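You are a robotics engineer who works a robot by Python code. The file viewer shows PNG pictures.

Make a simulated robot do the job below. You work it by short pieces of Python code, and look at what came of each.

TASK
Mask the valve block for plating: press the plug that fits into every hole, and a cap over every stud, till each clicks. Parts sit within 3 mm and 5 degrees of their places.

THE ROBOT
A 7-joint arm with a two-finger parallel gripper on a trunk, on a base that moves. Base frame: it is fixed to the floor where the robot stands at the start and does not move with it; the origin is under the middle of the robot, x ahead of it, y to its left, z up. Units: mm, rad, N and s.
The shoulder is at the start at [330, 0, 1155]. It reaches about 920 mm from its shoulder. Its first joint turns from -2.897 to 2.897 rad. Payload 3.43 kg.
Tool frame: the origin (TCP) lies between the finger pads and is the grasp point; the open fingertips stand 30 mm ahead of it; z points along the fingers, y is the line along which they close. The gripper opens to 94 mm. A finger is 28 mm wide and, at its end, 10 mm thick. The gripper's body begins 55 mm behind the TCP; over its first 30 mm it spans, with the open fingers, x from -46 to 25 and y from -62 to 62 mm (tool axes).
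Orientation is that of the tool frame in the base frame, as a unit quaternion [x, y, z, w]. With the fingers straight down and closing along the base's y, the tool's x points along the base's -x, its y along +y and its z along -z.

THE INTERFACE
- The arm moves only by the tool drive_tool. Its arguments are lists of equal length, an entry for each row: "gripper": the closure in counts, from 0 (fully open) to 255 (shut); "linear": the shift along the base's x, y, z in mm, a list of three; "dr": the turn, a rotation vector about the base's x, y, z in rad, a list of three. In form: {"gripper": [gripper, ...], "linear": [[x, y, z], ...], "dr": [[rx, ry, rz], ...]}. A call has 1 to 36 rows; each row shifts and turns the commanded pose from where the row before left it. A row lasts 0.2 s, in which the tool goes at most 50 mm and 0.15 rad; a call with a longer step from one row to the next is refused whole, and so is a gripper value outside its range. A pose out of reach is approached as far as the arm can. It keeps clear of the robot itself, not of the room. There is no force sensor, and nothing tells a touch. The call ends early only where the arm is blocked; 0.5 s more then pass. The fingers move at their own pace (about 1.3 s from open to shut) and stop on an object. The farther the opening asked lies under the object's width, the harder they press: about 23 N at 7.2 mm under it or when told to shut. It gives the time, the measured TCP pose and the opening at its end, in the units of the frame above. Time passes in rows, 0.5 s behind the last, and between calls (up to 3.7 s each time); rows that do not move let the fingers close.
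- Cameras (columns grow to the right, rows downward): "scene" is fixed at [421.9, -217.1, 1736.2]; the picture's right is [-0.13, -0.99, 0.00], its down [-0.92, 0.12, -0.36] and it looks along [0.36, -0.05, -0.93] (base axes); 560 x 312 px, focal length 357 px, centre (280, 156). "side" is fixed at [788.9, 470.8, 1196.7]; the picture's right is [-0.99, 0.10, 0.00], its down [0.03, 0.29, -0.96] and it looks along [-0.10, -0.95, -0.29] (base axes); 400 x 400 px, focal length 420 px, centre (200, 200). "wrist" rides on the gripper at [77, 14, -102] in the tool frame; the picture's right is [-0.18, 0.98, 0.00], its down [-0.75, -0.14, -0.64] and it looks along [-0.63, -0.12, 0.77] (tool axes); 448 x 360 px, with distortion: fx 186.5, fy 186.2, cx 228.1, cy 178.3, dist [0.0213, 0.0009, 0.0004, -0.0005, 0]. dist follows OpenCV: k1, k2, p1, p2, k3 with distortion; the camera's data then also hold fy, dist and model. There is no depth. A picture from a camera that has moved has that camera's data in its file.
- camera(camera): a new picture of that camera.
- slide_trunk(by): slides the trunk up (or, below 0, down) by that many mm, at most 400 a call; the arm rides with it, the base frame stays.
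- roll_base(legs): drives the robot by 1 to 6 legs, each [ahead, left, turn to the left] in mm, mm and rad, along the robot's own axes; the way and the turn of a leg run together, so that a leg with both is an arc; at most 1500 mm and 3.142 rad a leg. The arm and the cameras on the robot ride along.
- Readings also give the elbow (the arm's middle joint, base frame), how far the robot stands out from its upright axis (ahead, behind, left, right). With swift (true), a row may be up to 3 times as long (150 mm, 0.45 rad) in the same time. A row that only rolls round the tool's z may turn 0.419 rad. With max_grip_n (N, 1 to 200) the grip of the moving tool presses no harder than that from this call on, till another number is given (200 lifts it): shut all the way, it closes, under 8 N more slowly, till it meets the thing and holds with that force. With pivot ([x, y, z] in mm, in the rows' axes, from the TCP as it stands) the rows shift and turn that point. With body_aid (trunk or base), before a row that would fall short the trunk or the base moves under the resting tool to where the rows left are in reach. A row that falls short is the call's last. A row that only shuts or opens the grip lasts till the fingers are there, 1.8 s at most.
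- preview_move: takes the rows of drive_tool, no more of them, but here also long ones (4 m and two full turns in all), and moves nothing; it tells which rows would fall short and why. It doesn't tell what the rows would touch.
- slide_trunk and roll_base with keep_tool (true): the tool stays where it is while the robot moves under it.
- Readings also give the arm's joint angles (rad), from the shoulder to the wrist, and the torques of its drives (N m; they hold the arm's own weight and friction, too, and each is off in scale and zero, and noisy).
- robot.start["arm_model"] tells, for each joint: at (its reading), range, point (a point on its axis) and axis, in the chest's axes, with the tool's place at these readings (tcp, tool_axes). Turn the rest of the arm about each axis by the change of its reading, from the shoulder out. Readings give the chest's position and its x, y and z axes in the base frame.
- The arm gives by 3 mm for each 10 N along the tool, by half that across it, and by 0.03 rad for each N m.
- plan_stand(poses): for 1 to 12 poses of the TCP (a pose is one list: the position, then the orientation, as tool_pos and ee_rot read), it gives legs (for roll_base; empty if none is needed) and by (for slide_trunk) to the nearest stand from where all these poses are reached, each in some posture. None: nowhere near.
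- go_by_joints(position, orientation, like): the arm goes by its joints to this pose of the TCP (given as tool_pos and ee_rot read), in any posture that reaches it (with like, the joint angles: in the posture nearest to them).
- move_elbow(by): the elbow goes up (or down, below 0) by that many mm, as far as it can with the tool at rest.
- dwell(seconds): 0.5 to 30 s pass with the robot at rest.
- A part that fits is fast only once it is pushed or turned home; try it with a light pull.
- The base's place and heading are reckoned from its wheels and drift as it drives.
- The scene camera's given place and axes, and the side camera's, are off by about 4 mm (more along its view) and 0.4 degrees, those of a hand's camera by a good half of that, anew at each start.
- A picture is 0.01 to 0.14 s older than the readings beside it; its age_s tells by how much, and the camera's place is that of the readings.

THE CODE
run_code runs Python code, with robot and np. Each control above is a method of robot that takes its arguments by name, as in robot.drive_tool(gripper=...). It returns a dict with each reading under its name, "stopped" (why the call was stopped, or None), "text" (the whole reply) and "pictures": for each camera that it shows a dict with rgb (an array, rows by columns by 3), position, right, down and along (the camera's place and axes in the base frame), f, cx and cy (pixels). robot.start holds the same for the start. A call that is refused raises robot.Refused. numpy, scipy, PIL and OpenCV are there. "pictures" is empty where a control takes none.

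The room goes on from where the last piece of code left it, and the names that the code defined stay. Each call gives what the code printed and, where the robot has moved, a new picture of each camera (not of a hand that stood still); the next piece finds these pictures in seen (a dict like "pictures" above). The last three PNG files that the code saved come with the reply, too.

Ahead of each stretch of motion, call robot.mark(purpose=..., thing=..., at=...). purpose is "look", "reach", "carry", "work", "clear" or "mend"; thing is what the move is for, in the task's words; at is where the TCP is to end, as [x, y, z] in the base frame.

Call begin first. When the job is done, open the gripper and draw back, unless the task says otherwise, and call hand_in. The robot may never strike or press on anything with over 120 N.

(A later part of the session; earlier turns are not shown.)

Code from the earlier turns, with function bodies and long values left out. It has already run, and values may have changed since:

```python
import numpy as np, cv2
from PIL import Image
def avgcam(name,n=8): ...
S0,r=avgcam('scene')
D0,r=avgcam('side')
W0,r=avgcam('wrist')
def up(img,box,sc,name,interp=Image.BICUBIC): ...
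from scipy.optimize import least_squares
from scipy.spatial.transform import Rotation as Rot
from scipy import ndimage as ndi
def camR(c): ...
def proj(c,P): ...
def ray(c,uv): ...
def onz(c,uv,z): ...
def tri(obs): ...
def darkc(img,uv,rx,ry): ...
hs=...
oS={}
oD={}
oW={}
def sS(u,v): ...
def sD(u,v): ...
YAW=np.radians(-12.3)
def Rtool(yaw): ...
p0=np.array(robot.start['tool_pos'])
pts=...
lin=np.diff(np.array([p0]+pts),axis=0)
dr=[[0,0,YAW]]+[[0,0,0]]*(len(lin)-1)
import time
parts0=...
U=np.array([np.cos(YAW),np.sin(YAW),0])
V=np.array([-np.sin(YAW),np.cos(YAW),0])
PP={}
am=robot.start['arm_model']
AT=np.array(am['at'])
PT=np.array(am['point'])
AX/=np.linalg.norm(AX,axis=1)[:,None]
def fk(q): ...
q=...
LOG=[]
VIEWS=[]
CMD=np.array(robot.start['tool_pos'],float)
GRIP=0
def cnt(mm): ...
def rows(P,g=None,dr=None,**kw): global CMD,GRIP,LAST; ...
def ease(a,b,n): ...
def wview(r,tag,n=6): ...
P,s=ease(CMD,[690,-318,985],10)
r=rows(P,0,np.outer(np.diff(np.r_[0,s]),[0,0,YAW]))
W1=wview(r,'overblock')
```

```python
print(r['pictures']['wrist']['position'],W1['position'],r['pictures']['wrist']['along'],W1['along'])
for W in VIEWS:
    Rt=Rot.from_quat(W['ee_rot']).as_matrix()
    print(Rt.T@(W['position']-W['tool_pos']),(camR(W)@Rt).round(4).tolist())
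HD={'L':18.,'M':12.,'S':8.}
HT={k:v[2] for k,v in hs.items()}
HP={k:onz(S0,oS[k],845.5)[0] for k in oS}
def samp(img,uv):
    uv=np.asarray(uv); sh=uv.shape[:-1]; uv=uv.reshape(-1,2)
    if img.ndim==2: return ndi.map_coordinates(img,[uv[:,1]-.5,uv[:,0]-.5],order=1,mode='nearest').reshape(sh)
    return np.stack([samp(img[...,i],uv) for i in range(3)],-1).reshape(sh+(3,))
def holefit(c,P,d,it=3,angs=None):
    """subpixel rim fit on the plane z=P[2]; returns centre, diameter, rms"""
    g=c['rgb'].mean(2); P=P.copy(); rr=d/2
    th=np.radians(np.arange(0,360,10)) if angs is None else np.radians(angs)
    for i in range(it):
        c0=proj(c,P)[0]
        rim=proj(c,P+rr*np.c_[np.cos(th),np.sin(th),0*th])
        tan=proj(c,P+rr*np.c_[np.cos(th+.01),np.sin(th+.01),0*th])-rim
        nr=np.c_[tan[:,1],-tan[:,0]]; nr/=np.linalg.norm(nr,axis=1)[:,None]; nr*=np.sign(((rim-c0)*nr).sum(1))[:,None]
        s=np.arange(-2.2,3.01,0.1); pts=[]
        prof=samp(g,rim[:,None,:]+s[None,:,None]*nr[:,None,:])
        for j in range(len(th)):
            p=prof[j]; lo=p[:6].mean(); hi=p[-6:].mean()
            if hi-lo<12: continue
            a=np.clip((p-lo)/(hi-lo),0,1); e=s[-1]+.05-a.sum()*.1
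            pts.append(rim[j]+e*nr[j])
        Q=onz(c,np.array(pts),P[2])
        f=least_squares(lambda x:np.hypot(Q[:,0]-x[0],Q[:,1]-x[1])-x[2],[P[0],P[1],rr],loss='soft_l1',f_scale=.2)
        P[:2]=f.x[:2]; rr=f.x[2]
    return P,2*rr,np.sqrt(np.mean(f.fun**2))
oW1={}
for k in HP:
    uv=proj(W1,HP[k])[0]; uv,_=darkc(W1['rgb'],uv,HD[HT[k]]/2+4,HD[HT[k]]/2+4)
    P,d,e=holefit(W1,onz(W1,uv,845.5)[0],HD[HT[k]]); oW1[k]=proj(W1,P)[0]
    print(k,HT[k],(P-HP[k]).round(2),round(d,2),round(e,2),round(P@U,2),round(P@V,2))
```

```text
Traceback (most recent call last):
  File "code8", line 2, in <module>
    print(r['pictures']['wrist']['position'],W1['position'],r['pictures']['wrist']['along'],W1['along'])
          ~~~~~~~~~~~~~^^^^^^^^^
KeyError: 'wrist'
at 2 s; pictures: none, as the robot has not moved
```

```python
print(r['pictures'].keys(),W1['position'],W1['along'],seen['wrist']['position'])
for W in VIEWS:
    Rt=Rot.from_quat(W['ee_rot']).as_matrix()
    print(Rt.T@(W['position']-W['tool_pos']),(camR(W)@Rt).round(4).tolist())
HD={'L':18.,'M':12.,'S':8.}
HT={k:v[2] for k,v in hs.items()}
HP={k:onz(S0,oS[k],845.5)[0] for k in oS}
def samp(img,uv):
    uv=np.asarray(uv); sh=uv.shape[:-1]; uv=uv.reshape(-1,2)
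    if img.ndim==2: return ndi.map_coordinates(img,[uv[:,1]-.5,uv[:,0]-.5],order=1,mode='nearest').reshape(sh)
    return np.stack([samp(img[...,i],uv) for i in range(3)],-1).reshape(sh+(3,))
def holefit(c,P,d,it=3,angs=None):
    """subpixel rim fit on the plane z=P[2]; returns centre, diameter, rms"""
    g=c['rgb'].mean(2); P=P.copy(); rr=d/2
    th=np.radians(np.arange(0,360,10)) if angs is None else np.radians(angs)
    for i in range(it):
        c0=proj(c,P)[0]
        rim=proj(c,P+rr*np.c_[np.cos(th),np.sin(th),0*th])
        tan=proj(c,P+rr*np.c_[np.cos(th+.01),np.sin(th+.01),0*th])-rim
        nr=np.c_[tan[:,1],-tan[:,0]]; nr/=np.linalg.norm(nr,axis=1)[:,None]; nr*=np.sign(((rim-c0)*nr).sum(1))[:,None]
        s=np.arange(-2.2,3.01,0.1); pts=[]
        prof=samp(g,rim[:,None,:]+s[None,:,None]*nr[:,None,:])
        for j in range(len(th)):
            p=prof[j]; lo=p[:6].mean(); hi=p[-6:].mean()
            if hi-lo<12: continue
            a=np.clip((p-lo)/(hi-lo),0,1); e=s[-1]+.05-a.sum()*.1
            pts.append(rim[j]+e*nr[j])
        Q=onz(c,np.array(pts),P[2])
        f=least_squares(lambda x:np.hypot(Q[:,0]-x[0],Q[:,1]-x[1])-x[2],[P[0],P[1],rr],loss='soft_l1',f_scale=.2)
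        P[:2]=f.x[:2]; rr=f.x[2]
    return P,2*rr,np.sqrt(np.mean(f.fun**2))
oW1={}
for k in HP:
    uv=proj(W1,HP[k])[0]; uv,_=darkc(W1['rgb'],uv,HD[HT[k]]/2+4,HD[HT[k]]/2+4)
    P,d,e=holefit(W1,onz(W1,uv,845.5)[0],HD[HT[k]]); oW1[k]=proj(W1,P)[0]
    print(k,HT[k],(P-HP[k]).round(2),round(d,2),round(e,2),round(P@U,2),round(P@V,2))
```

```text
dict_keys([]) [ 616.9 -286.1 1085.2] [ 0.5944 -0.2472 -0.7652] [ 616.9 -286.1 1085.2]
[  76.52904697   14.44697095 -100.5       ] [[-0.1821, 0.9833, -0.0004], [-0.7541, -0.14, -0.6417], [-0.6311, -0.1165, 0.767]]
[  78.06315425   16.28753415 -103.20329539] [[-0.1861, 0.9825, -0.0022], [-0.7524, -0.1439, -0.6428], [-0.6318, -0.118, 0.7661]]
(0, 0) L [4.   3.87 0.  ] 18.93 0.08 766.84 -55.29
(0, 1) S [3.64 3.19 0.  ] 7.79 0.06 767.03 -105.28
(0, 2) M [3.68 2.17 0.  ] 12.9 0.08 767.02 -155.33
(0, 3) S [3.05 1.28 0.  ] 7.72 0.05 767.09 -205.3
(0, 4) L [3.28 0.3  0.  ] 18.7 0.13 767.23 -255.38
(1, 0) M [3.35 4.01 0.  ] 13.17 0.06 726.86 -55.34
(1, 2) L [2.83 2.34 0.  ] 19.07 0.06 727.06 -155.38
(1, 3) M [3.06 1.27 0.  ] 13.14 0.08 727.18 -205.46
(1, 4) S [2.53 0.64 0.  ] 7.88 0.07 727.14 -255.49
(2, 0) S [2.43 4.15 0.  ] 8.41 0.09 686.82 -55.4
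(2, 1) M [2.22 3.42 0.  ] 13.29 0.06 686.96 -105.35
(2, 2) S [2.07 2.69 0.  ] 7.71 0.07 686.75 -155.37
(2, 3) L [2.12 1.51 0.  ] 19.2 0.07 687.08 -205.48
(2, 4) M [1.91 0.47 0.  ] 13.17 0.1 687.12 -255.54
at 2 s; pictures: none, as the robot has not moved
```

```python
from PIL import ImageDraw
def overlay(img,box,sc,lines,name,pts=None,gain=1.0):
    x0,y0,x1,y1=box
    c=np.clip(img[y0:y1,x0:x1]*gain,0,255).astype(np.uint8)
    I=Image.fromarray(c).resize((c.shape[1]*sc,c.shape[0]*sc),Image.BICUBIC); d=ImageDraw.Draw(I)
    for L in lines:
        d.line([((u-x0)*sc,(v-y0)*sc) for u,v in L],fill=(255,0,255),width=1)
    for u,v in (pts if pts is not None else []):
        x,y=(u-x0)*sc,(v-y0)*sc; d.line([(x-5,y),(x+5,y)],fill=(255,255,0));d.line([(x,y-5),(x,y+5)],fill=(255,255,0))
    if name: I.save(name)
    return I
Rn=np.array([[-0.1841,0.9829,-0.0004],[-0.7538,-0.1415,-0.6417],[-0.6309,-0.1178,0.767]])
Rn=Rot.from_matrix(Rn).as_matrix()
CT=dict(W1); CT.update(position=np.array([77.,14.3,-102.]),right=Rn[0],down=Rn[1],along=Rn[2])
def fingerlines(op):
    L=[]
    for s in(1,-1):
        a,b=s*op/2,s*(op/2+10)
        L+=[np.array([[14,a,30],[-14,a,30],[-14,b,30],[14,b,30],[14,a,30]])]
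        for x in(14,-14):
            for y in(a,b): L.append(np.array([[x,y,30],[x,y,0]]))
    return L
a=overlay(W1['rgb'],(110,125,200,225),8,[proj(CT,l) for l in fingerlines(94)],None,gain=1.5)
b=overlay(W1['rgb'],(275,105,365,205),8,[proj(CT,l) for l in fingerlines(94)],None,gain=1.5)
I=Image.new('RGB',(1440,800));I.paste(a,(0,0));I.paste(b,(720,0));I.save('a.png')
D1,_=avgcam('side',4)
Rt=Rtool(YAW).as_matrix()
overlay(D1['rgb'],(180,125,240,225),10,[proj(D1,l@Rt.T+W1['tool_pos']) for l in fingerlines(94)],'b.png',gain=1.5)
```

```text
at 2 s; pictures: a.png, b.png
```

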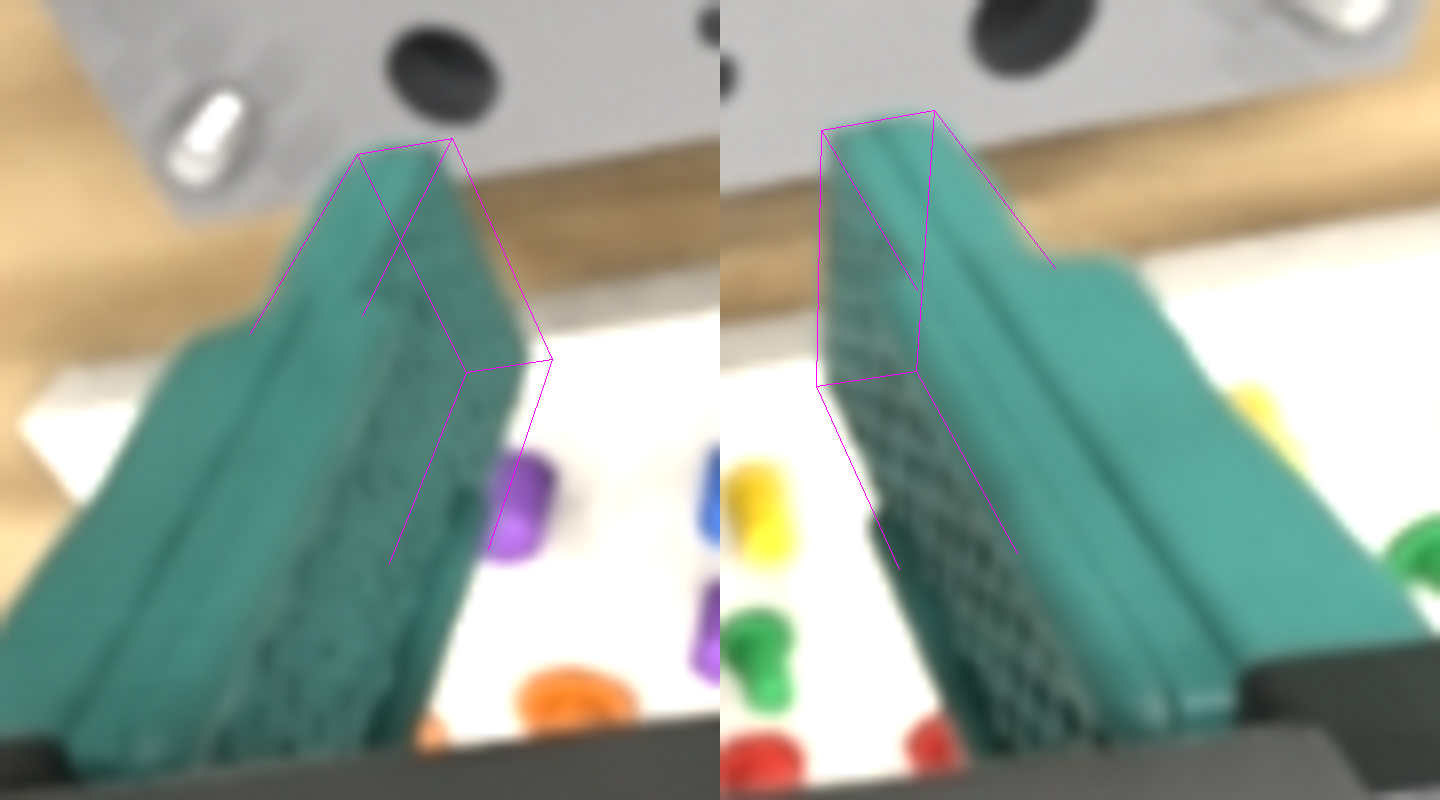

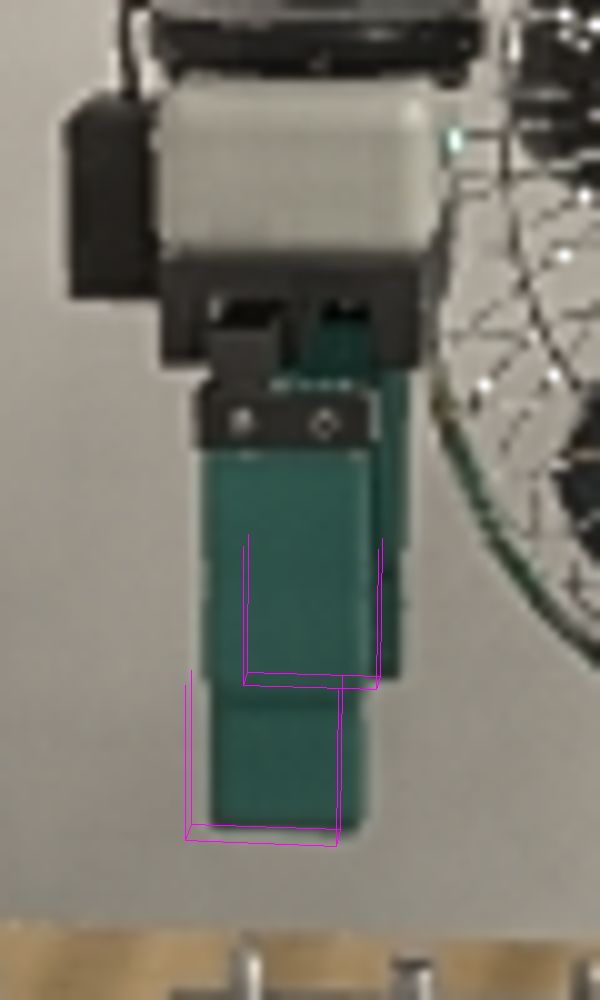

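```python
YB=np.radians(-12.2)
UB=np.array([np.cos(YB),np.sin(YB),0]);VB=np.array([-np.sin(YB),np.cos(YB),0]);Z=np.array([0,0,1.])
OB=727.03*U-155.38*V+845.5*Z
def B2W(u,v,z=0.): return OB+u*UB+v*VB+z*Z
def W2B(P): P=np.asarray(P)-OB; return np.stack([P@UB,P@VB,P@Z],-1)
HD={'L':19.,'M':13.,'S':8.}
HP={k:B2W(40*(1-k[0]),50*(2-k[1])) for k in HT}
def movecam(c,x):
    q=dict(c); R=camR(c); R=Rot.from_matrix(R).as_matrix()@Rot.from_rotvec(x[3:6]).as_matrix().T
    q.update(position=c['position']+x[:3],right=R[0],down=R[1],along=R[2]); return q
def pnp(c,P,uv,sp=4,sr=.007,spx=.1):
    f=least_squares(lambda x:np.r_[((proj(movecam(c,x),P)-uv)/spx).ravel(),x[:3]/sp,x[3:]/sr],np.zeros(6),x_scale=[1,1,1,.002,.002,.002])
    return movecam(c,f.x),f.x,np.sqrt(np.mean((f.fun[:-6]*spx)**2))
for nm,c,o in[('S',S0,oS),('D',D0,oD),('W0',W0,oW),('W1',W1,oW1)]:
    q,x,e=pnp(c,np.array([HP[k] for k in o]),np.array([o[k] for k in o]),sp=5 if nm in'SD' else 2.5,sr=.007 if nm in 'SD' else .004)
    print(nm,x[:3].round(2),x[3:].round(4),round(e,3)); globals()['c'+nm]=q
# outline fitting of turned parts
def pieces(kind,s):
    if kind=='plug':
        rf,tf,rs,h=s; return [[(rf,0),(rf,tf)],[(rs,tf),(rs,h)]]
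    if kind=='cap':
        r_,h1,rt,h=s; return [[(r_,0),(r_,h1),(rt,h)]]
    if kind=='stud':
        r_,h=s; return [[(r_,0),(r_,h)]]
TH=np.radians(np.arange(0,360,3))
def pt3(P,r_,z,th,A=None):
    L=np.stack([r_*np.cos(th),r_*np.sin(th),z+0*th],-1)
    return P+(L if A is None else L@A.T)
def hulls(c,P,pc,A=None):
    H=[]
    for p in pc:
        uv=np.vstack([proj(c,pt3(P,r_,z,TH,A)) for r_,z in p]).astype(np.float32)
        idx=cv2.convexHull(uv,returnPoints=False)[:,0]; H.append((uv[idx],idx))
    return H
def outline(c,P,pc,A=None,step=1.0,occ=()):
    H=hulls(c,P,pc,A); out=[]; N=len(TH)
    for ip,(uv,idx) in enumerate(H):
        cen=uv.mean(0); nx=np.roll(uv,-1,0); seg=np.linalg.norm(nx-uv,axis=1); cum=np.r_[0,np.cumsum(seg)]
        for s in np.arange(0,cum[-1],step):
            j=np.searchsorted(cum,s,'right')-1; a=(s-cum[j])/seg[j]; p=uv[j]+(nx[j]-uv[j])*a
            t=(nx[j]-uv[j])/seg[j]; n=np.array([t[1],-t[0]]); n*=np.sign(n@(p-cen))
            ok=True
            for iq,(u2,_) in enumerate(H):
                if iq!=ip and any(cv2.pointPolygonTest(u2,tuple(map(float,p+d*n)),True)>-0.8 for d in(0,1.5,3)): ok=False
            for u2 in occ:
                if any(cv2.pointPolygonTest(u2,tuple(map(float,p+d*n)),True)>-1.2 for d in(-2,0,2.5)): ok=False
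            if ok: out.append((ip,idx[j]//N,TH[idx[j]%N],idx[(j+1)%len(idx)]//N,TH[idx[(j+1)%len(idx)]%N],a,p[0],p[1],n[0],n[1]))
    return np.array(out).reshape(-1,10)
def outpts(c,P,pc,O,A=None):
    ra=np.array([pc[int(i)][int(k)] for i,k in O[:,[0,1]]]); rb=np.array([pc[int(i)][int(k)] for i,k in O[:,[0,3]]])
    a=O[:,5:6]
    return proj(c,pt3(P,ra[:,0],ra[:,1],O[:,2],A))*(1-a)+proj(c,pt3(P,rb[:,0],rb[:,1],O[:,4],A))*a
def edges(c,O,wi=2.2,wo=2.6,minc=25,ch=None):
    s=np.arange(-wi,wo+.01,.1); p=O[:,6:8]; n=O[:,8:10]
    pr=samp(c['rgb'],p[:,None]+s[None,:,None]*n[:,None])
    if ch is not None: pr=pr@np.array(ch,float)[:,None]
    lo=pr[:,:5].mean(1); hi=pr[:,-5:].mean(1); d=hi-lo; dn=np.linalg.norm(d,axis=1)
    a=np.clip(((pr-lo[:,None])*d[:,None]).sum(2)/(dn[:,None]**2+1e-6),0,1)
    e=s[-1]+.05-a.sum(1)*.1
    H,Wd=c['rgb'].shape[:2]
    ok=(dn>minc)&(p[:,0]>3)&(p[:,0]<Wd-3)&(p[:,1]>3)&(p[:,1]<H-3)
    return p+e[:,None]*n,ok
KIND={'R':'plug','G':'plug','Y':'plug','O':'plug','B':'cap','P':'cap'}
SH={'R':[12,2.5,7.5,21],'G':[9,2.5,5,21],'Y':[6.5,2.5,5,21],'O':[15,2.5,9,21],'B':[6,21,3,24],'P':[8,21,4,24]}
ZT=818.
PP={k:onz(cS,sS(*v),820)[0]*[1,1,0]+ZT*Z for k,v in parts0.items()}
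def draw(c,box,sc,name,keys=None,gain=1.):
    L=[]
    for k in (keys or PP):
        for uv,_ in hulls(c,PP[k],pieces(KIND[k[0]],SH[k[0]])): L.append(np.vstack([uv,uv[:1]]))
    return overlay(c['rgb'],box,sc,L,name,gain=gain)
draw(cS,(215,90,395,160),8,'a.png');draw(cD,(40,205,180,335),9,'b.png');draw(cW1,(160,140,400,220),6,'c.png')
```

```text
S [-2.33  3.22 15.19] [ 0.0005 -0.0009  0.0009] 0.05
D [ 0.88 -2.51 -0.35] [-0.0001 -0.0034  0.0009] 0.068
W0 [-0.19  0.83  0.68] [ 0.0013 -0.0015 -0.0002] 0.039
W1 [ 0.04 -0.33 -0.17] [ 0.0011 -0.0001  0.0005] 0.059
at 2 s; pictures: a.png, b.png, c.png
```

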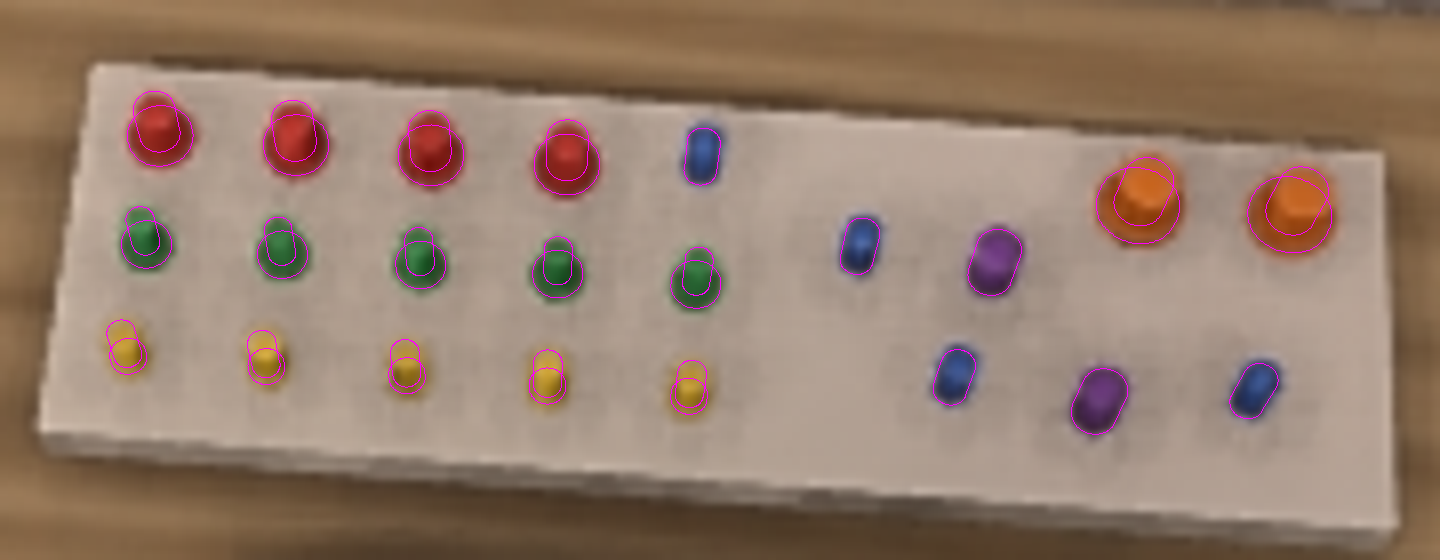

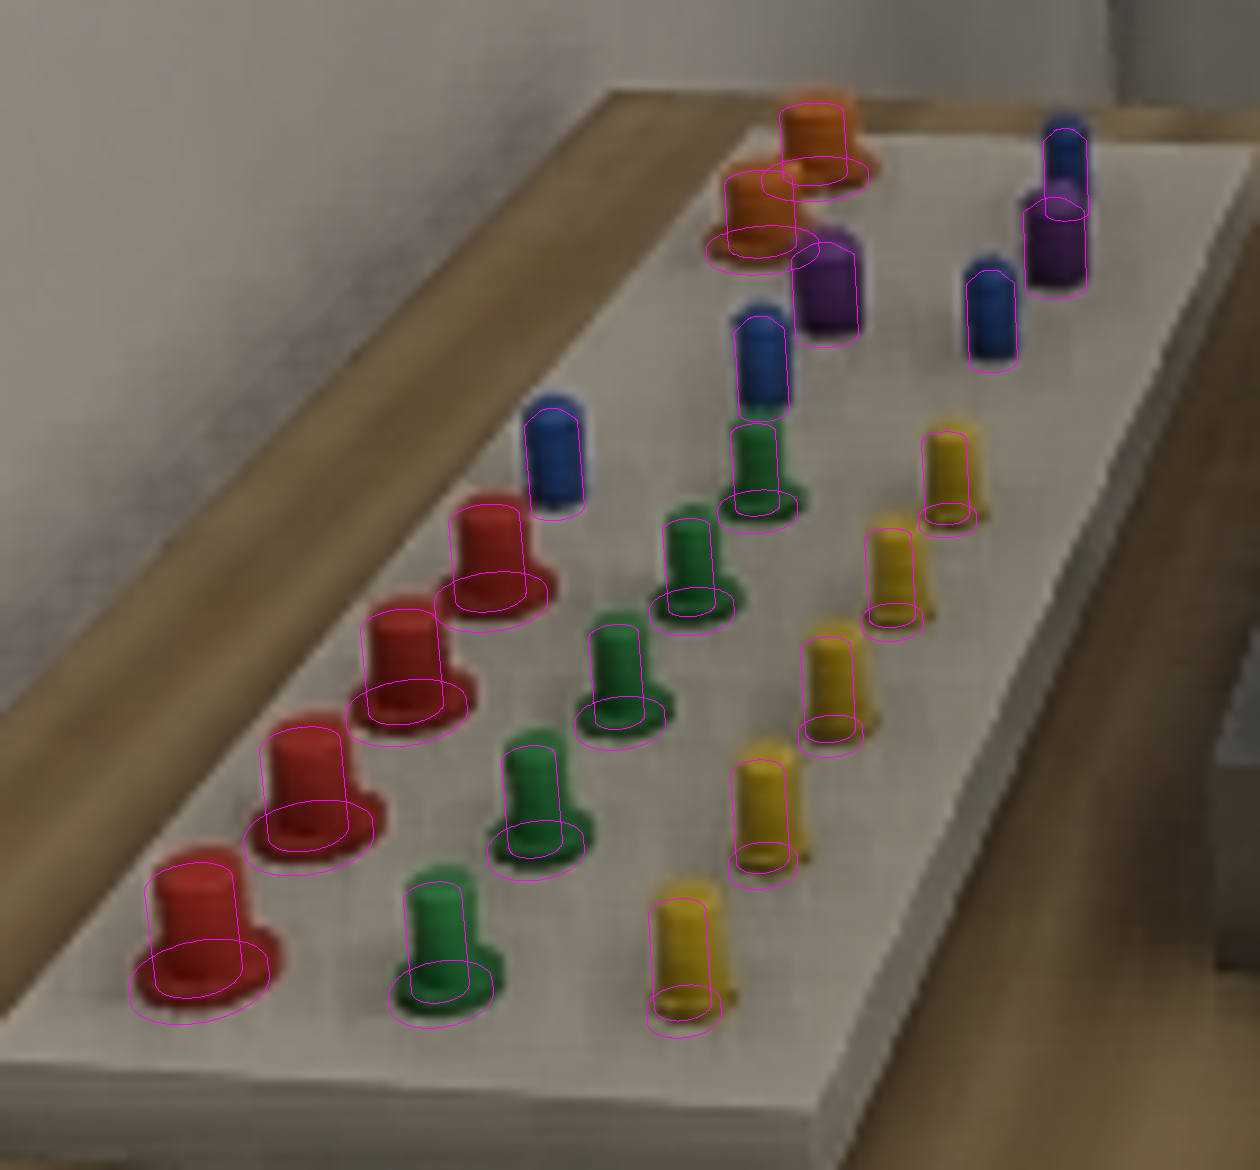

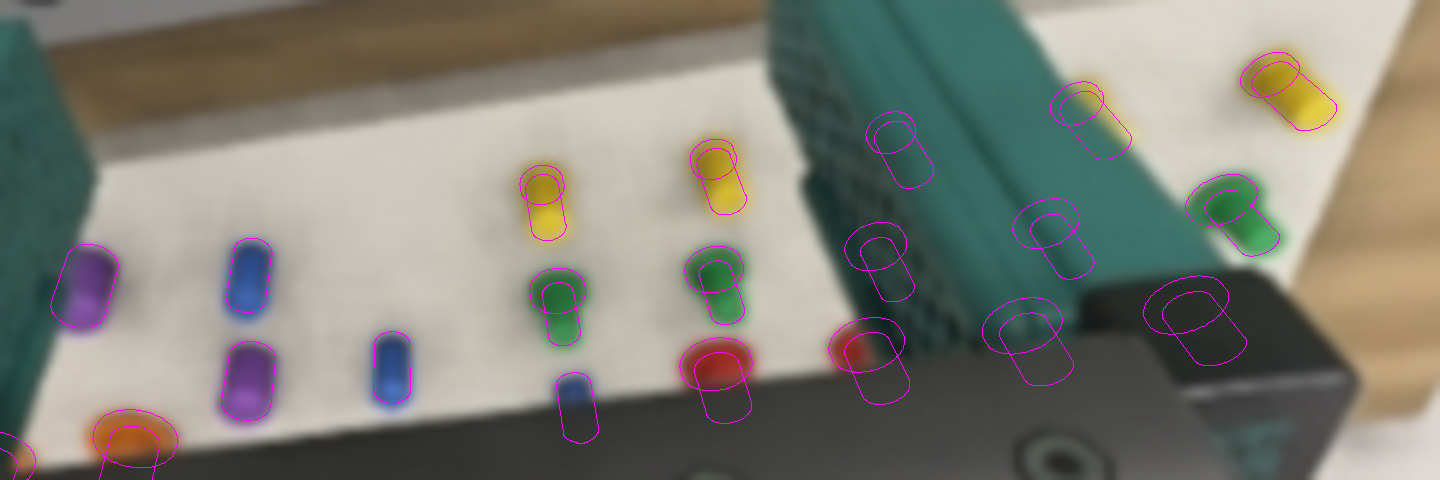

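```python
from scipy.sparse import lil_matrix
def handocc(op,c=None,m=1.5):
    """image polygons hidden by the hand in the wrist picture"""
    O=[]
    for s in(1,-1):
        a=s*op/2
        for (y1,z0,z1) in[(11,30.5,0),(21,3,-45)]:
            pts=np.array([[x,y,z] for x in(-14.5,14.5) for y in(a-s*.3,a+s*y1) for z in(z0,z1)])
            O.append(cv2.convexHull(proj(CT,pts).astype(np.float32))[:,0])
    O.append(np.array([[60,285],[95,221],[375,194],[448,300],[448,360],[0,360]],np.float32))
    return O
def occ_for(c,k,keys):
    d=np.linalg.norm(PP[k]-c['position']); O=[]
    u=proj(c,PP[k])[0]
    for j in keys:
        if j!=k and np.linalg.norm(proj(c,PP[j])[0]-u)<40: O+=[h for h,_ in hulls(c,PP[j],pieces(KIND[j[0]],SH[j[0]]))]
    return O
def BA(cams,iters=3,free_shape=True,verbose=True):
    """cams: list of dict(c0=nominal cam, x=correction, holes={k:uv}, keys=[...], occ=[...], sp, sr)"""
    global ZT
    keys=list(PP); cols=list(SH)
    for it in range(iters):
        obs=[]
        for ic,C in enumerate(cams):
            c=movecam(C['c0'],C['x'])
            for k in C['keys']:
                q=(PP[k]-c['position'])@camR(c).T
                if q[2]<30 or abs(q[0]/q[2])>1.3 or abs(q[1]/q[2])>1: continue
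                pc=pieces(KIND[k[0]],SH[k[0]])
                O=outline(c,PP[k],pc,occ=C['occ']+occ_for(c,k,C['keys']),step=1.5)
                if len(O)==0: continue
                m,ok=edges(c,O,*C.get('w',(2.2,2.6)))
                if ok.sum()>4: obs.append((ic,k,O[ok],m[ok]))
        nc=len(cams); i1=6*nc; i2=i1+2*len(keys); i3=i2+4*len(cols)
        x0=np.r_[np.concatenate([C['x'] for C in cams]),np.concatenate([PP[k][:2] for k in keys]),np.concatenate([SH[k] for k in cols]),ZT,np.zeros(nc)]
        def res(x,sp=False):
            R=[];dep=[]; cs=[movecam(C['c0'],x[6*i:6*i+6]) for i,C in enumerate(cams)]
            for i,C in enumerate(cams):
                if C['holes']:
                    R.append(((proj(cs[i],np.array([HP[k] for k in C['holes']]))-np.array(list(C['holes'].values())))/.04).ravel());dep.append(list(range(6*i,6*i+6)))
                R.append(np.r_[x[6*i:6*i+3]/C['sp'],x[6*i+3:6*i+6]/C['sr'],x[i3+1+i]/.1]);dep.append(list(range(6*i,6*i+6))+[i3+1+i])
            for ic,k,O,m in obs:
                a=i1+2*keys.index(k); b=i2+4*cols.index(k[0])
                p=outpts(cs[ic],np.r_[x[a:a+2],x[i3]],pieces(KIND[k[0]],x[b:b+4]),O)
                R.append((((p-m)*O[:,8:10]).sum(1)+x[i3+1+ic])/.25);dep.append(list(range(6*ic,6*ic+6))+[a,a+1]+list(range(b,b+4))+[i3,i3+1+ic])
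            R.append((x[i1:i3]-x0[i1:i3])/np.r_[[5.]*(i2-i1),[1. if free_shape else .001]*(i3-i2)])
            if sp:
                n=sum(len(a) for a in R); S=lil_matrix((n,len(x)),dtype=int); j=0
                for a,d in zip(R,dep): S[j:j+len(a),d]=1; j+=len(a)
                for t in range(i3-i1): S[j+t,i1+t]=1
                return S
            return np.concatenate(R)
        S=res(x0,True).tocsr()
        from scipy.optimize._numdiff import approx_derivative,group_columns
        g=group_columns(S); x=x0.copy()
        for j in range(3):
            f=res(x); J=approx_derivative(res,x,method='2-point',abs_step=1e-5,sparsity=(S,g),f0=f).toarray()
            w=1/np.sqrt(1+(f/2)**2) if j else np.ones_like(f)
            x=x-np.linalg.lstsq(J*np.sqrt(w)[:,None],f*np.sqrt(w),rcond=None)[0]
        ZT=x[i3]
        for i,C in enumerate(cams): C['x']=x[6*i:6*i+6]; C['c']=movecam(C['c0'],C['x'])
        for i,k in enumerate(keys): PP[k]=np.r_[x[i1+2*i:i1+2*i+2],ZT]
        for i,k in enumerate(cols): SH[k]=list(x[i2+4*i:i2+4*i+4])
        if verbose: print(it,'rms',np.sqrt(np.mean(res(x)**2)).round(2),'ZT',ZT.round(2),'bias',x[i3+1:].round(2))
ZT=820.5
for k in PP: PP[k]=PP[k]+(cS['position']-PP[k])*(ZT-PP[k][2])/(cS['position'][2]-PP[k][2])
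CAMS=[dict(c0=S0,x=np.array([-2.33,3.22,15.19,.0005,-.0009,.0009]),holes=oS,keys=list(PP),occ=[],sp=8,sr=.007,w=(1.6,2.)),
 dict(c0=D0,x=np.array([.88,-2.51,-.35,0,-.0034,.0009]),holes=oD,keys=list(PP),occ=[],sp=8,sr=.007,w=(1.8,2.)),
 dict(c0=W1,x=np.zeros(6),holes=oW1,keys=list(PP),occ=handocc(94),sp=2,sr=.004)]
t=time.time();BA(CAMS,4);print(time.time()-t)
for C in CAMS: print(C['x'][:3].round(2),C['x'][3:].round(4))
for k in SH: print(k,np.round(SH[k],2))
for k in PP: print(k,PP[k].round(1),W2B(PP[k]).round(2))
cS,cD,cW1=[C['c'] for C in CAMS]
draw(cS,(215,90,395,160),8,'a.png');draw(cD,(40,205,180,335),9,'b.png');draw(cW1,(160,140,400,220),6,'c.png')
```

```text
0 rms 0.62 ZT 820.28 bias [-0.03  0.01 -0.04]
1 rms 0.6 ZT 820.25 bias [-0.04 -0.04 -0.04]
2 rms 0.59 ZT 820.27 bias [-0.05 -0.06 -0.06]
3 rms 0.59 ZT 820.27 bias [-0.05 -0.06 -0.05]
7.055967569351196
[-3.83  3.57 15.2 ] [ 0.     -0.0024  0.0014]
[ 1.01 -3.06 -0.48] [ 0.0001 -0.0031  0.0008]
[-0.12 -0.27 -0.2 ] [ 0.0009 -0.0007  0.0004]
R [12.47  3.02  7.61 21.3 ]
G [ 9.69  2.89  5.75 21.25]
Y [ 7.51  1.5   5.88 20.97]
O [16.41  3.17 10.45 21.31]
B [ 6.73 21.58  3.27 25.23]
P [ 9.06 21.09  4.96 25.47]
R0 [ 951.3 -150.9  820.3] [234.91 210.13 -25.23]
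R1 [ 940.7 -199.8  820.3] [234.88 160.13 -25.23]
R2 [ 930.1 -248.7  820.3] [234.87 110.16 -25.23]
R3 [ 919.6 -297.6  820.3] [234.98  60.06 -25.23]
G0 [ 907.4 -141.5  820.3] [190.06 210.05 -25.23]
G1 [ 896.9 -190.5  820.3] [190.11 159.94 -25.23]
G2 [ 886.3 -239.4  820.3] [190.1  109.94 -25.23]
G3 [ 875.8 -288.3  820.3] [190.16  59.98 -25.23]
G4 [ 865.2 -337.2  820.3] [190.2    9.87 -25.23]
Y0 [ 863.5 -132.3  820.3] [145.16 209.82 -25.23]
Y1 [ 852.8 -180.8  820.3] [144.98 160.15 -25.23]
Y2 [ 842.3 -230.2  820.3] [145.14 109.67 -25.23]
Y3 [ 831.7 -278.7  820.3] [145.05  59.95 -25.23]
Y4 [ 821.2 -327.5  820.3] [145.15  10.08 -25.23]
B0 [ 912.6 -346.9  820.3] [238.51  10.46 -25.23]
B1 [ 868.6 -397.2  820.3] [206.15 -48.02 -25.23]
B2 [ 813.6 -421.3  820.3] [157.51 -83.18 -25.23]
B3 [ 794.2 -525.6  820.3] [ 160.56 -189.24  -25.23]
P0 [ 855.7 -443.8  820.3] [203.42 -96.33 -25.23]
P1 [ 797.6 -470.   820.3] [ 152.13 -134.14  -25.23]
O0 [ 875.2 -502.9  820.3] [ 234.98 -149.93  -25.23]
O1 [ 864.  -556.9  820.3] [ 235.4  -205.14  -25.23]
at 2 s; pictures: a.png, b.png, c.png
```

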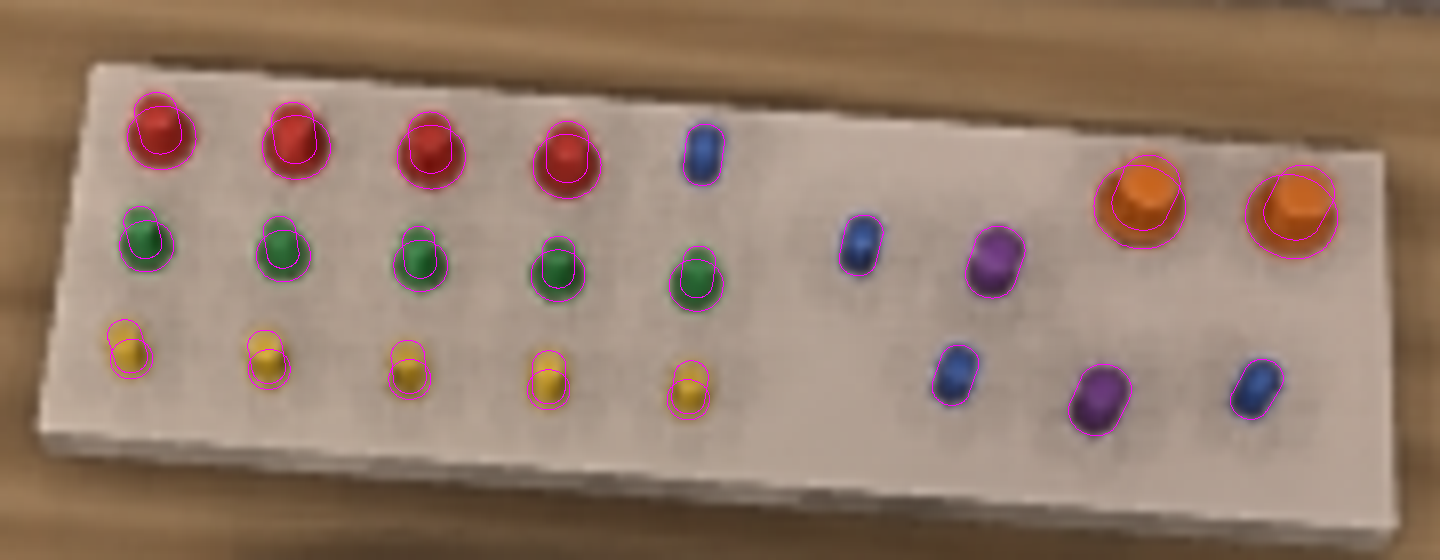

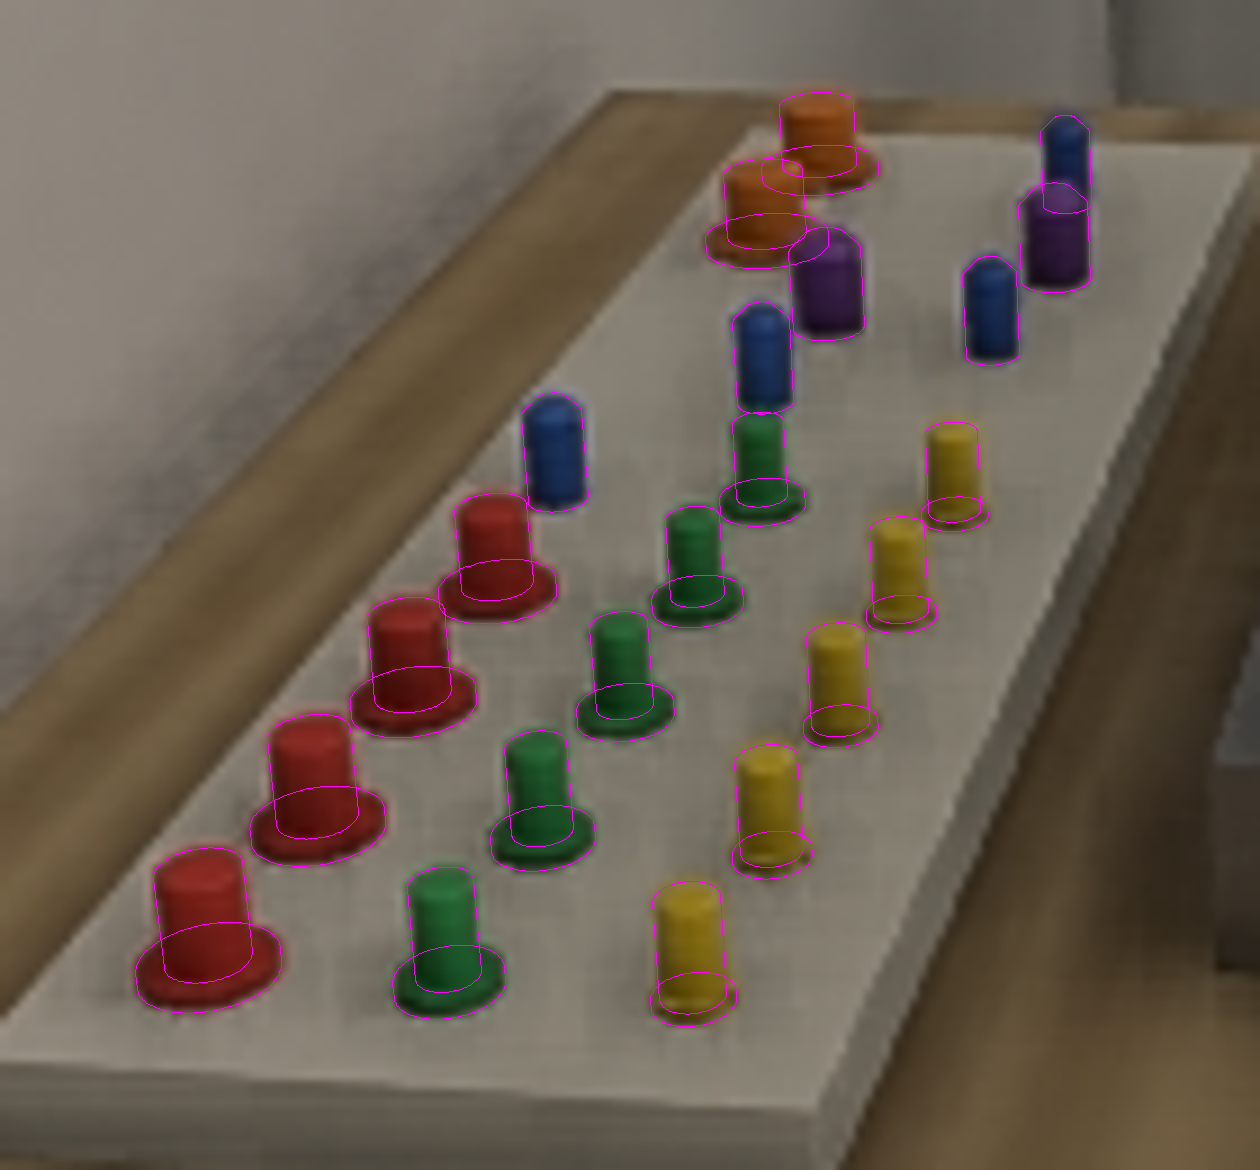

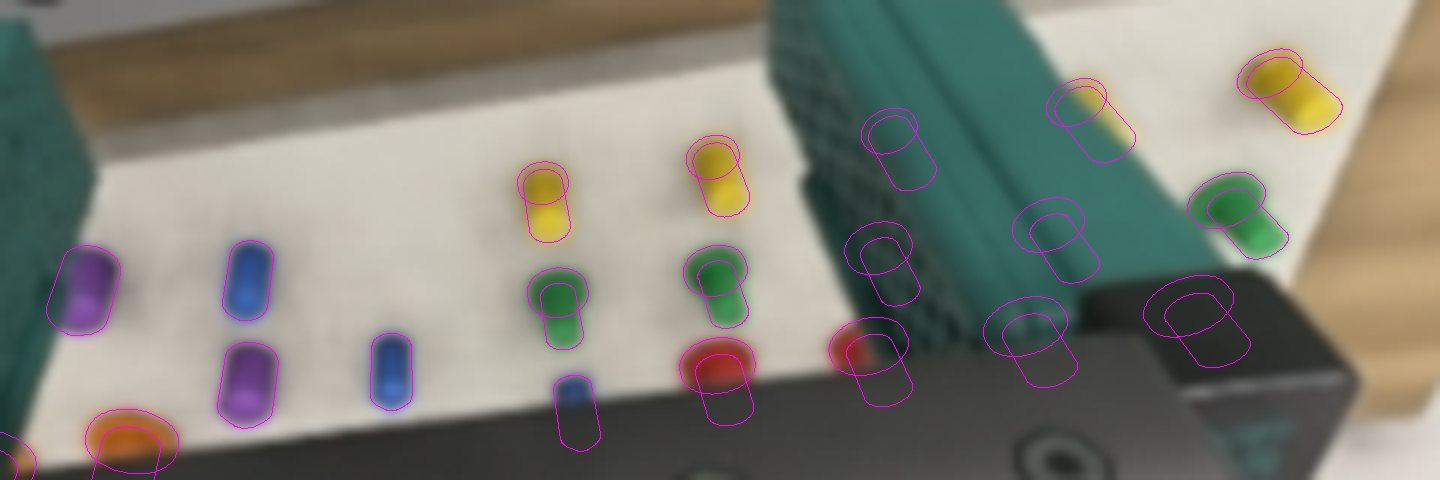

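```python
ZT=820.4
for k in PP:
    if k[0] in 'RGY': PP[k]=B2W({'R':235,'G':190,'Y':145}[k[0]],210-50*int(k[1]),ZT-845.5)
    else: PP[k][2]=ZT
def sm(t): t=np.clip(t,0,1); return (1-np.cos(np.pi*t))/2
OFF=np.array([-0.2,1.2,-1.7])   # world = CMD + OFF
tgt=PP['R3']+[0,0,60]-OFF
n=9; t=np.arange(1,n+1)/n
P=np.c_[CMD[:2]+np.outer(sm(t/0.92),tgt[:2]-CMD[:2]),CMD[2]+(tgt[2]-CMD[2])*sm(t)]
print(np.linalg.norm(np.diff(np.vstack([CMD,P]),axis=0),axis=1).round(1))
r=rows(P,cnt(32))
W2=wview(r,'hoverR3')
print(r['joint angles'],r['joint torques'],r['chest position'])
draw(W2,(0,0,448,240),3,'a.png')
```

```text
[ 8.8 25.1 37.9 45.4 46.6 41.4 30.4 15.5  3.2]
t4.6 n9 cmd[ 919.81 -298.91  882.1 ] meas-cmd[-0.01 -1.59 -0.8 ] rot[-0.002   0.0002  0.0002] open 32.4 stop None
[0.941, 1.503, -1.674, 1.173, 1.548, -1.45, 0.452] [0.44, 23.52, 7.93, 0.63, -1.2, 0.09, 0.07] [332.0, -0.0, 1155.5]
at 5 s; pictures: scene, wrist, side, a.png
```

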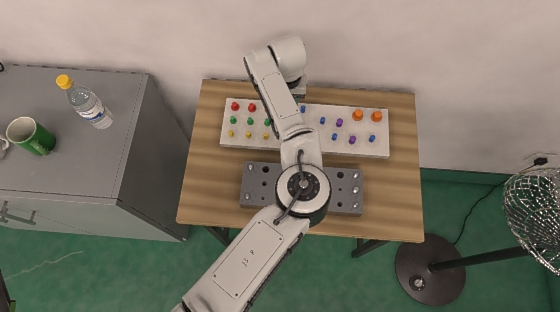

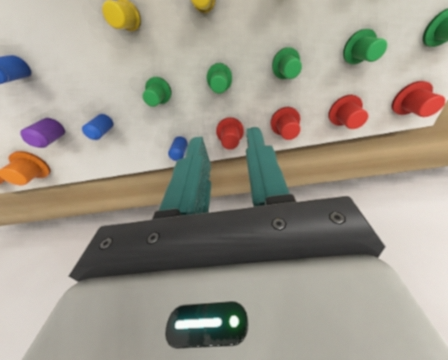

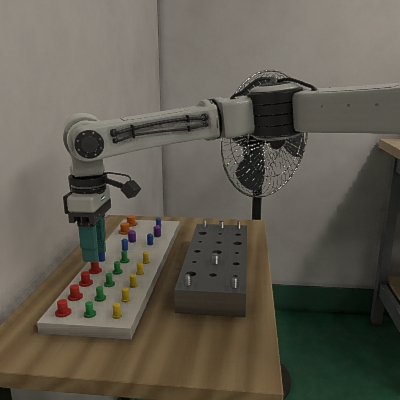

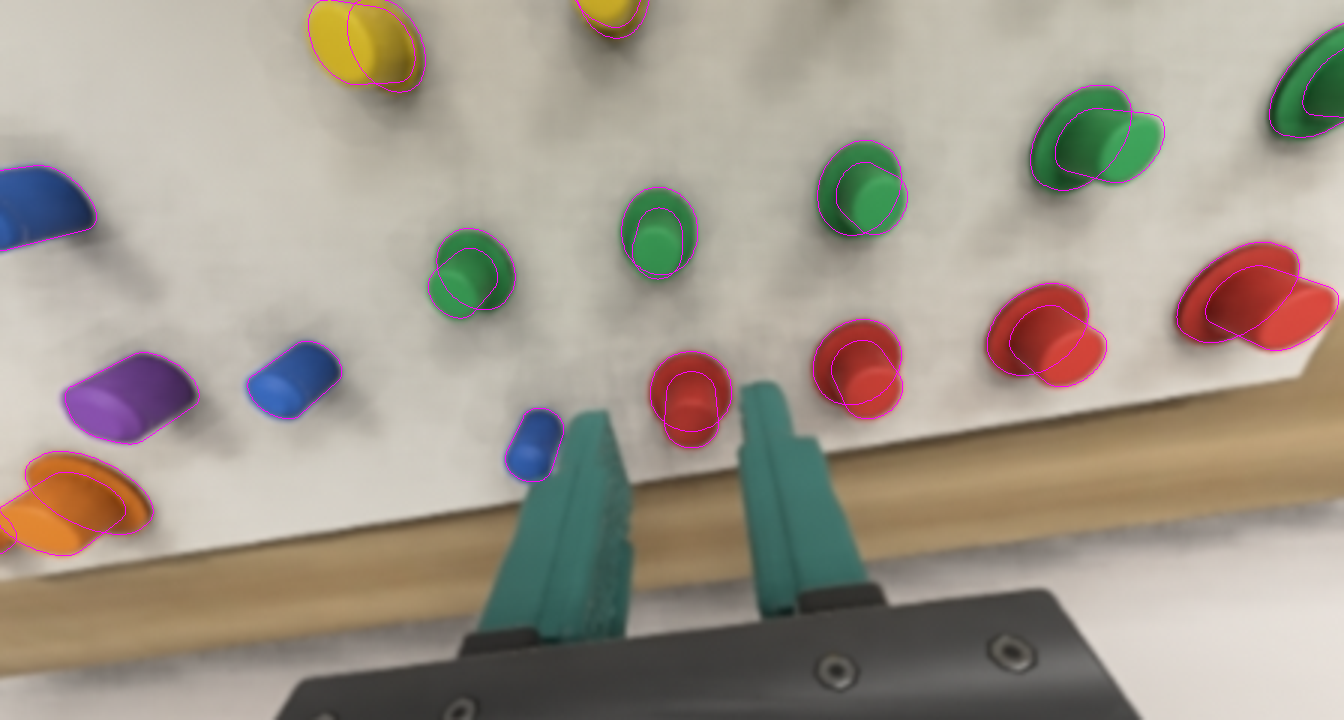

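```python
CAMS.append(dict(c0=W2,x=np.zeros(6),holes={},keys=list(PP),occ=handocc(32.4),sp=2,sr=.004))
BA(CAMS,3)
for C in CAMS: print(C['x'][:3].round(2),C['x'][3:].round(4))
for k in SH: print(k,np.round(SH[k],2))
for k in PP: print(k,W2B(PP[k]).round(2),end='; ')
cS,cD,cW1,cW2=[C['c'] for C in CAMS]
def toolof(c):
    Rt=camR(c).T@camR(CT); return c['position']-Rt@CT['position'],(Rot.from_matrix(Rt)*Rtool(YAW).inv()).as_rotvec()
print()
for W,c in[(W1,cW1),(W2,cW2)]:
    print('cmd',W['cmd'].round(2),'cam',(toolof(W)[0]-W['cmd']).round(2),toolof(W)[1].round(4),'pnp',(toolof(c)[0]-W['cmd']).round(2),toolof(c)[1].round(4),'read',(W['tool_pos']-W['cmd']).round(2))
overlay(W2['rgb'],(170,110,290,215),10,[proj(CT,l) for l in fingerlines(32.2)],'a.png',gain=1.2)
D2,_=avgcam('side',4); D2.update({k:cD[k] for k in('position','right','down','along')})
overlay(D2['rgb'],(60,205,130,285),12,[proj(D2,l@Rt.T+toolof(cW2)[0]) for l in fingerlines(32.2)],'b.png',gain=1.5)
```

```text
0 rms 0.54 ZT 820.23 bias [-0.08 -0.1  -0.09 -0.  ]
1 rms 0.52 ZT 820.24 bias [-0.08 -0.11 -0.08 -0.  ]
2 rms 0.52 ZT 820.26 bias [-0.08 -0.11 -0.09 -0.  ]
[-3.9   3.94 14.94] [-0.0004 -0.0025  0.0013]
[ 1.08 -2.85 -0.39] [ 0.0001 -0.0029  0.0009]
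[-0.14 -0.21 -0.2 ] [ 0.0007 -0.0008  0.0003]
[-0.11  0.4  -0.3 ] [-0.0001 -0.0003  0.0003]
R [12.81  2.96  7.78 20.91]
G [ 9.94  2.86  5.9  20.99]
Y [ 7.67  2.1   5.92 21.08]
O [16.53  2.72 10.57 21.27]
B [ 6.83 21.79  3.55 25.21]
P [ 8.86 21.81  6.2  24.62]
R0 [235.02 209.89 -25.24]; R1 [235.07 159.93 -25.24]; R2 [235.09 109.98 -25.24]; R3 [235.14  60.   -25.24]; G0 [190.18 210.03 -25.24]; G1 [190.17 159.94 -25.24]; G2 [190.19 109.95 -25.24]; G3 [190.31  59.94 -25.24]; G4 [190.31  10.03 -25.24]; Y0 [145.16 209.81 -25.24]; Y1 [144.95 160.21 -25.24]; Y2 [145.11 109.77 -25.24]; Y3 [145.07  60.02 -25.24]; Y4 [145.12  10.09 -25.24]; B0 [238.55  10.59 -25.24]; B1 [206.17 -48.   -25.24]; B2 [157.49 -83.25 -25.24]; B3 [ 160.57 -189.19  -25.24]; P0 [203.04 -96.33 -25.24]; P1 [ 151.99 -133.92  -25.24]; O0 [ 235.21 -149.86  -25.24]; O1 [ 235.32 -205.19  -25.24]; 
cmd [ 690. -318.  985.] cam [-0.49  1.83 -1.59] [ 0.0029 -0.0041  0.0002] pnp [-0.54  1.71 -1.75] [ 0.0035 -0.0049  0.0005] read [ 0.  -0.3 -2.9]
cmd [ 919.81 -298.91  882.1 ] cam [-0.04 -1.08 -1.4 ] [0.0005 0.0012 0.0005] pnp [-0.1  -0.67 -1.67] [0.0004 0.0009 0.0008] read [-0.01 -1.59 -0.8 ]
at 5 s; pictures: a.png, b.png
```

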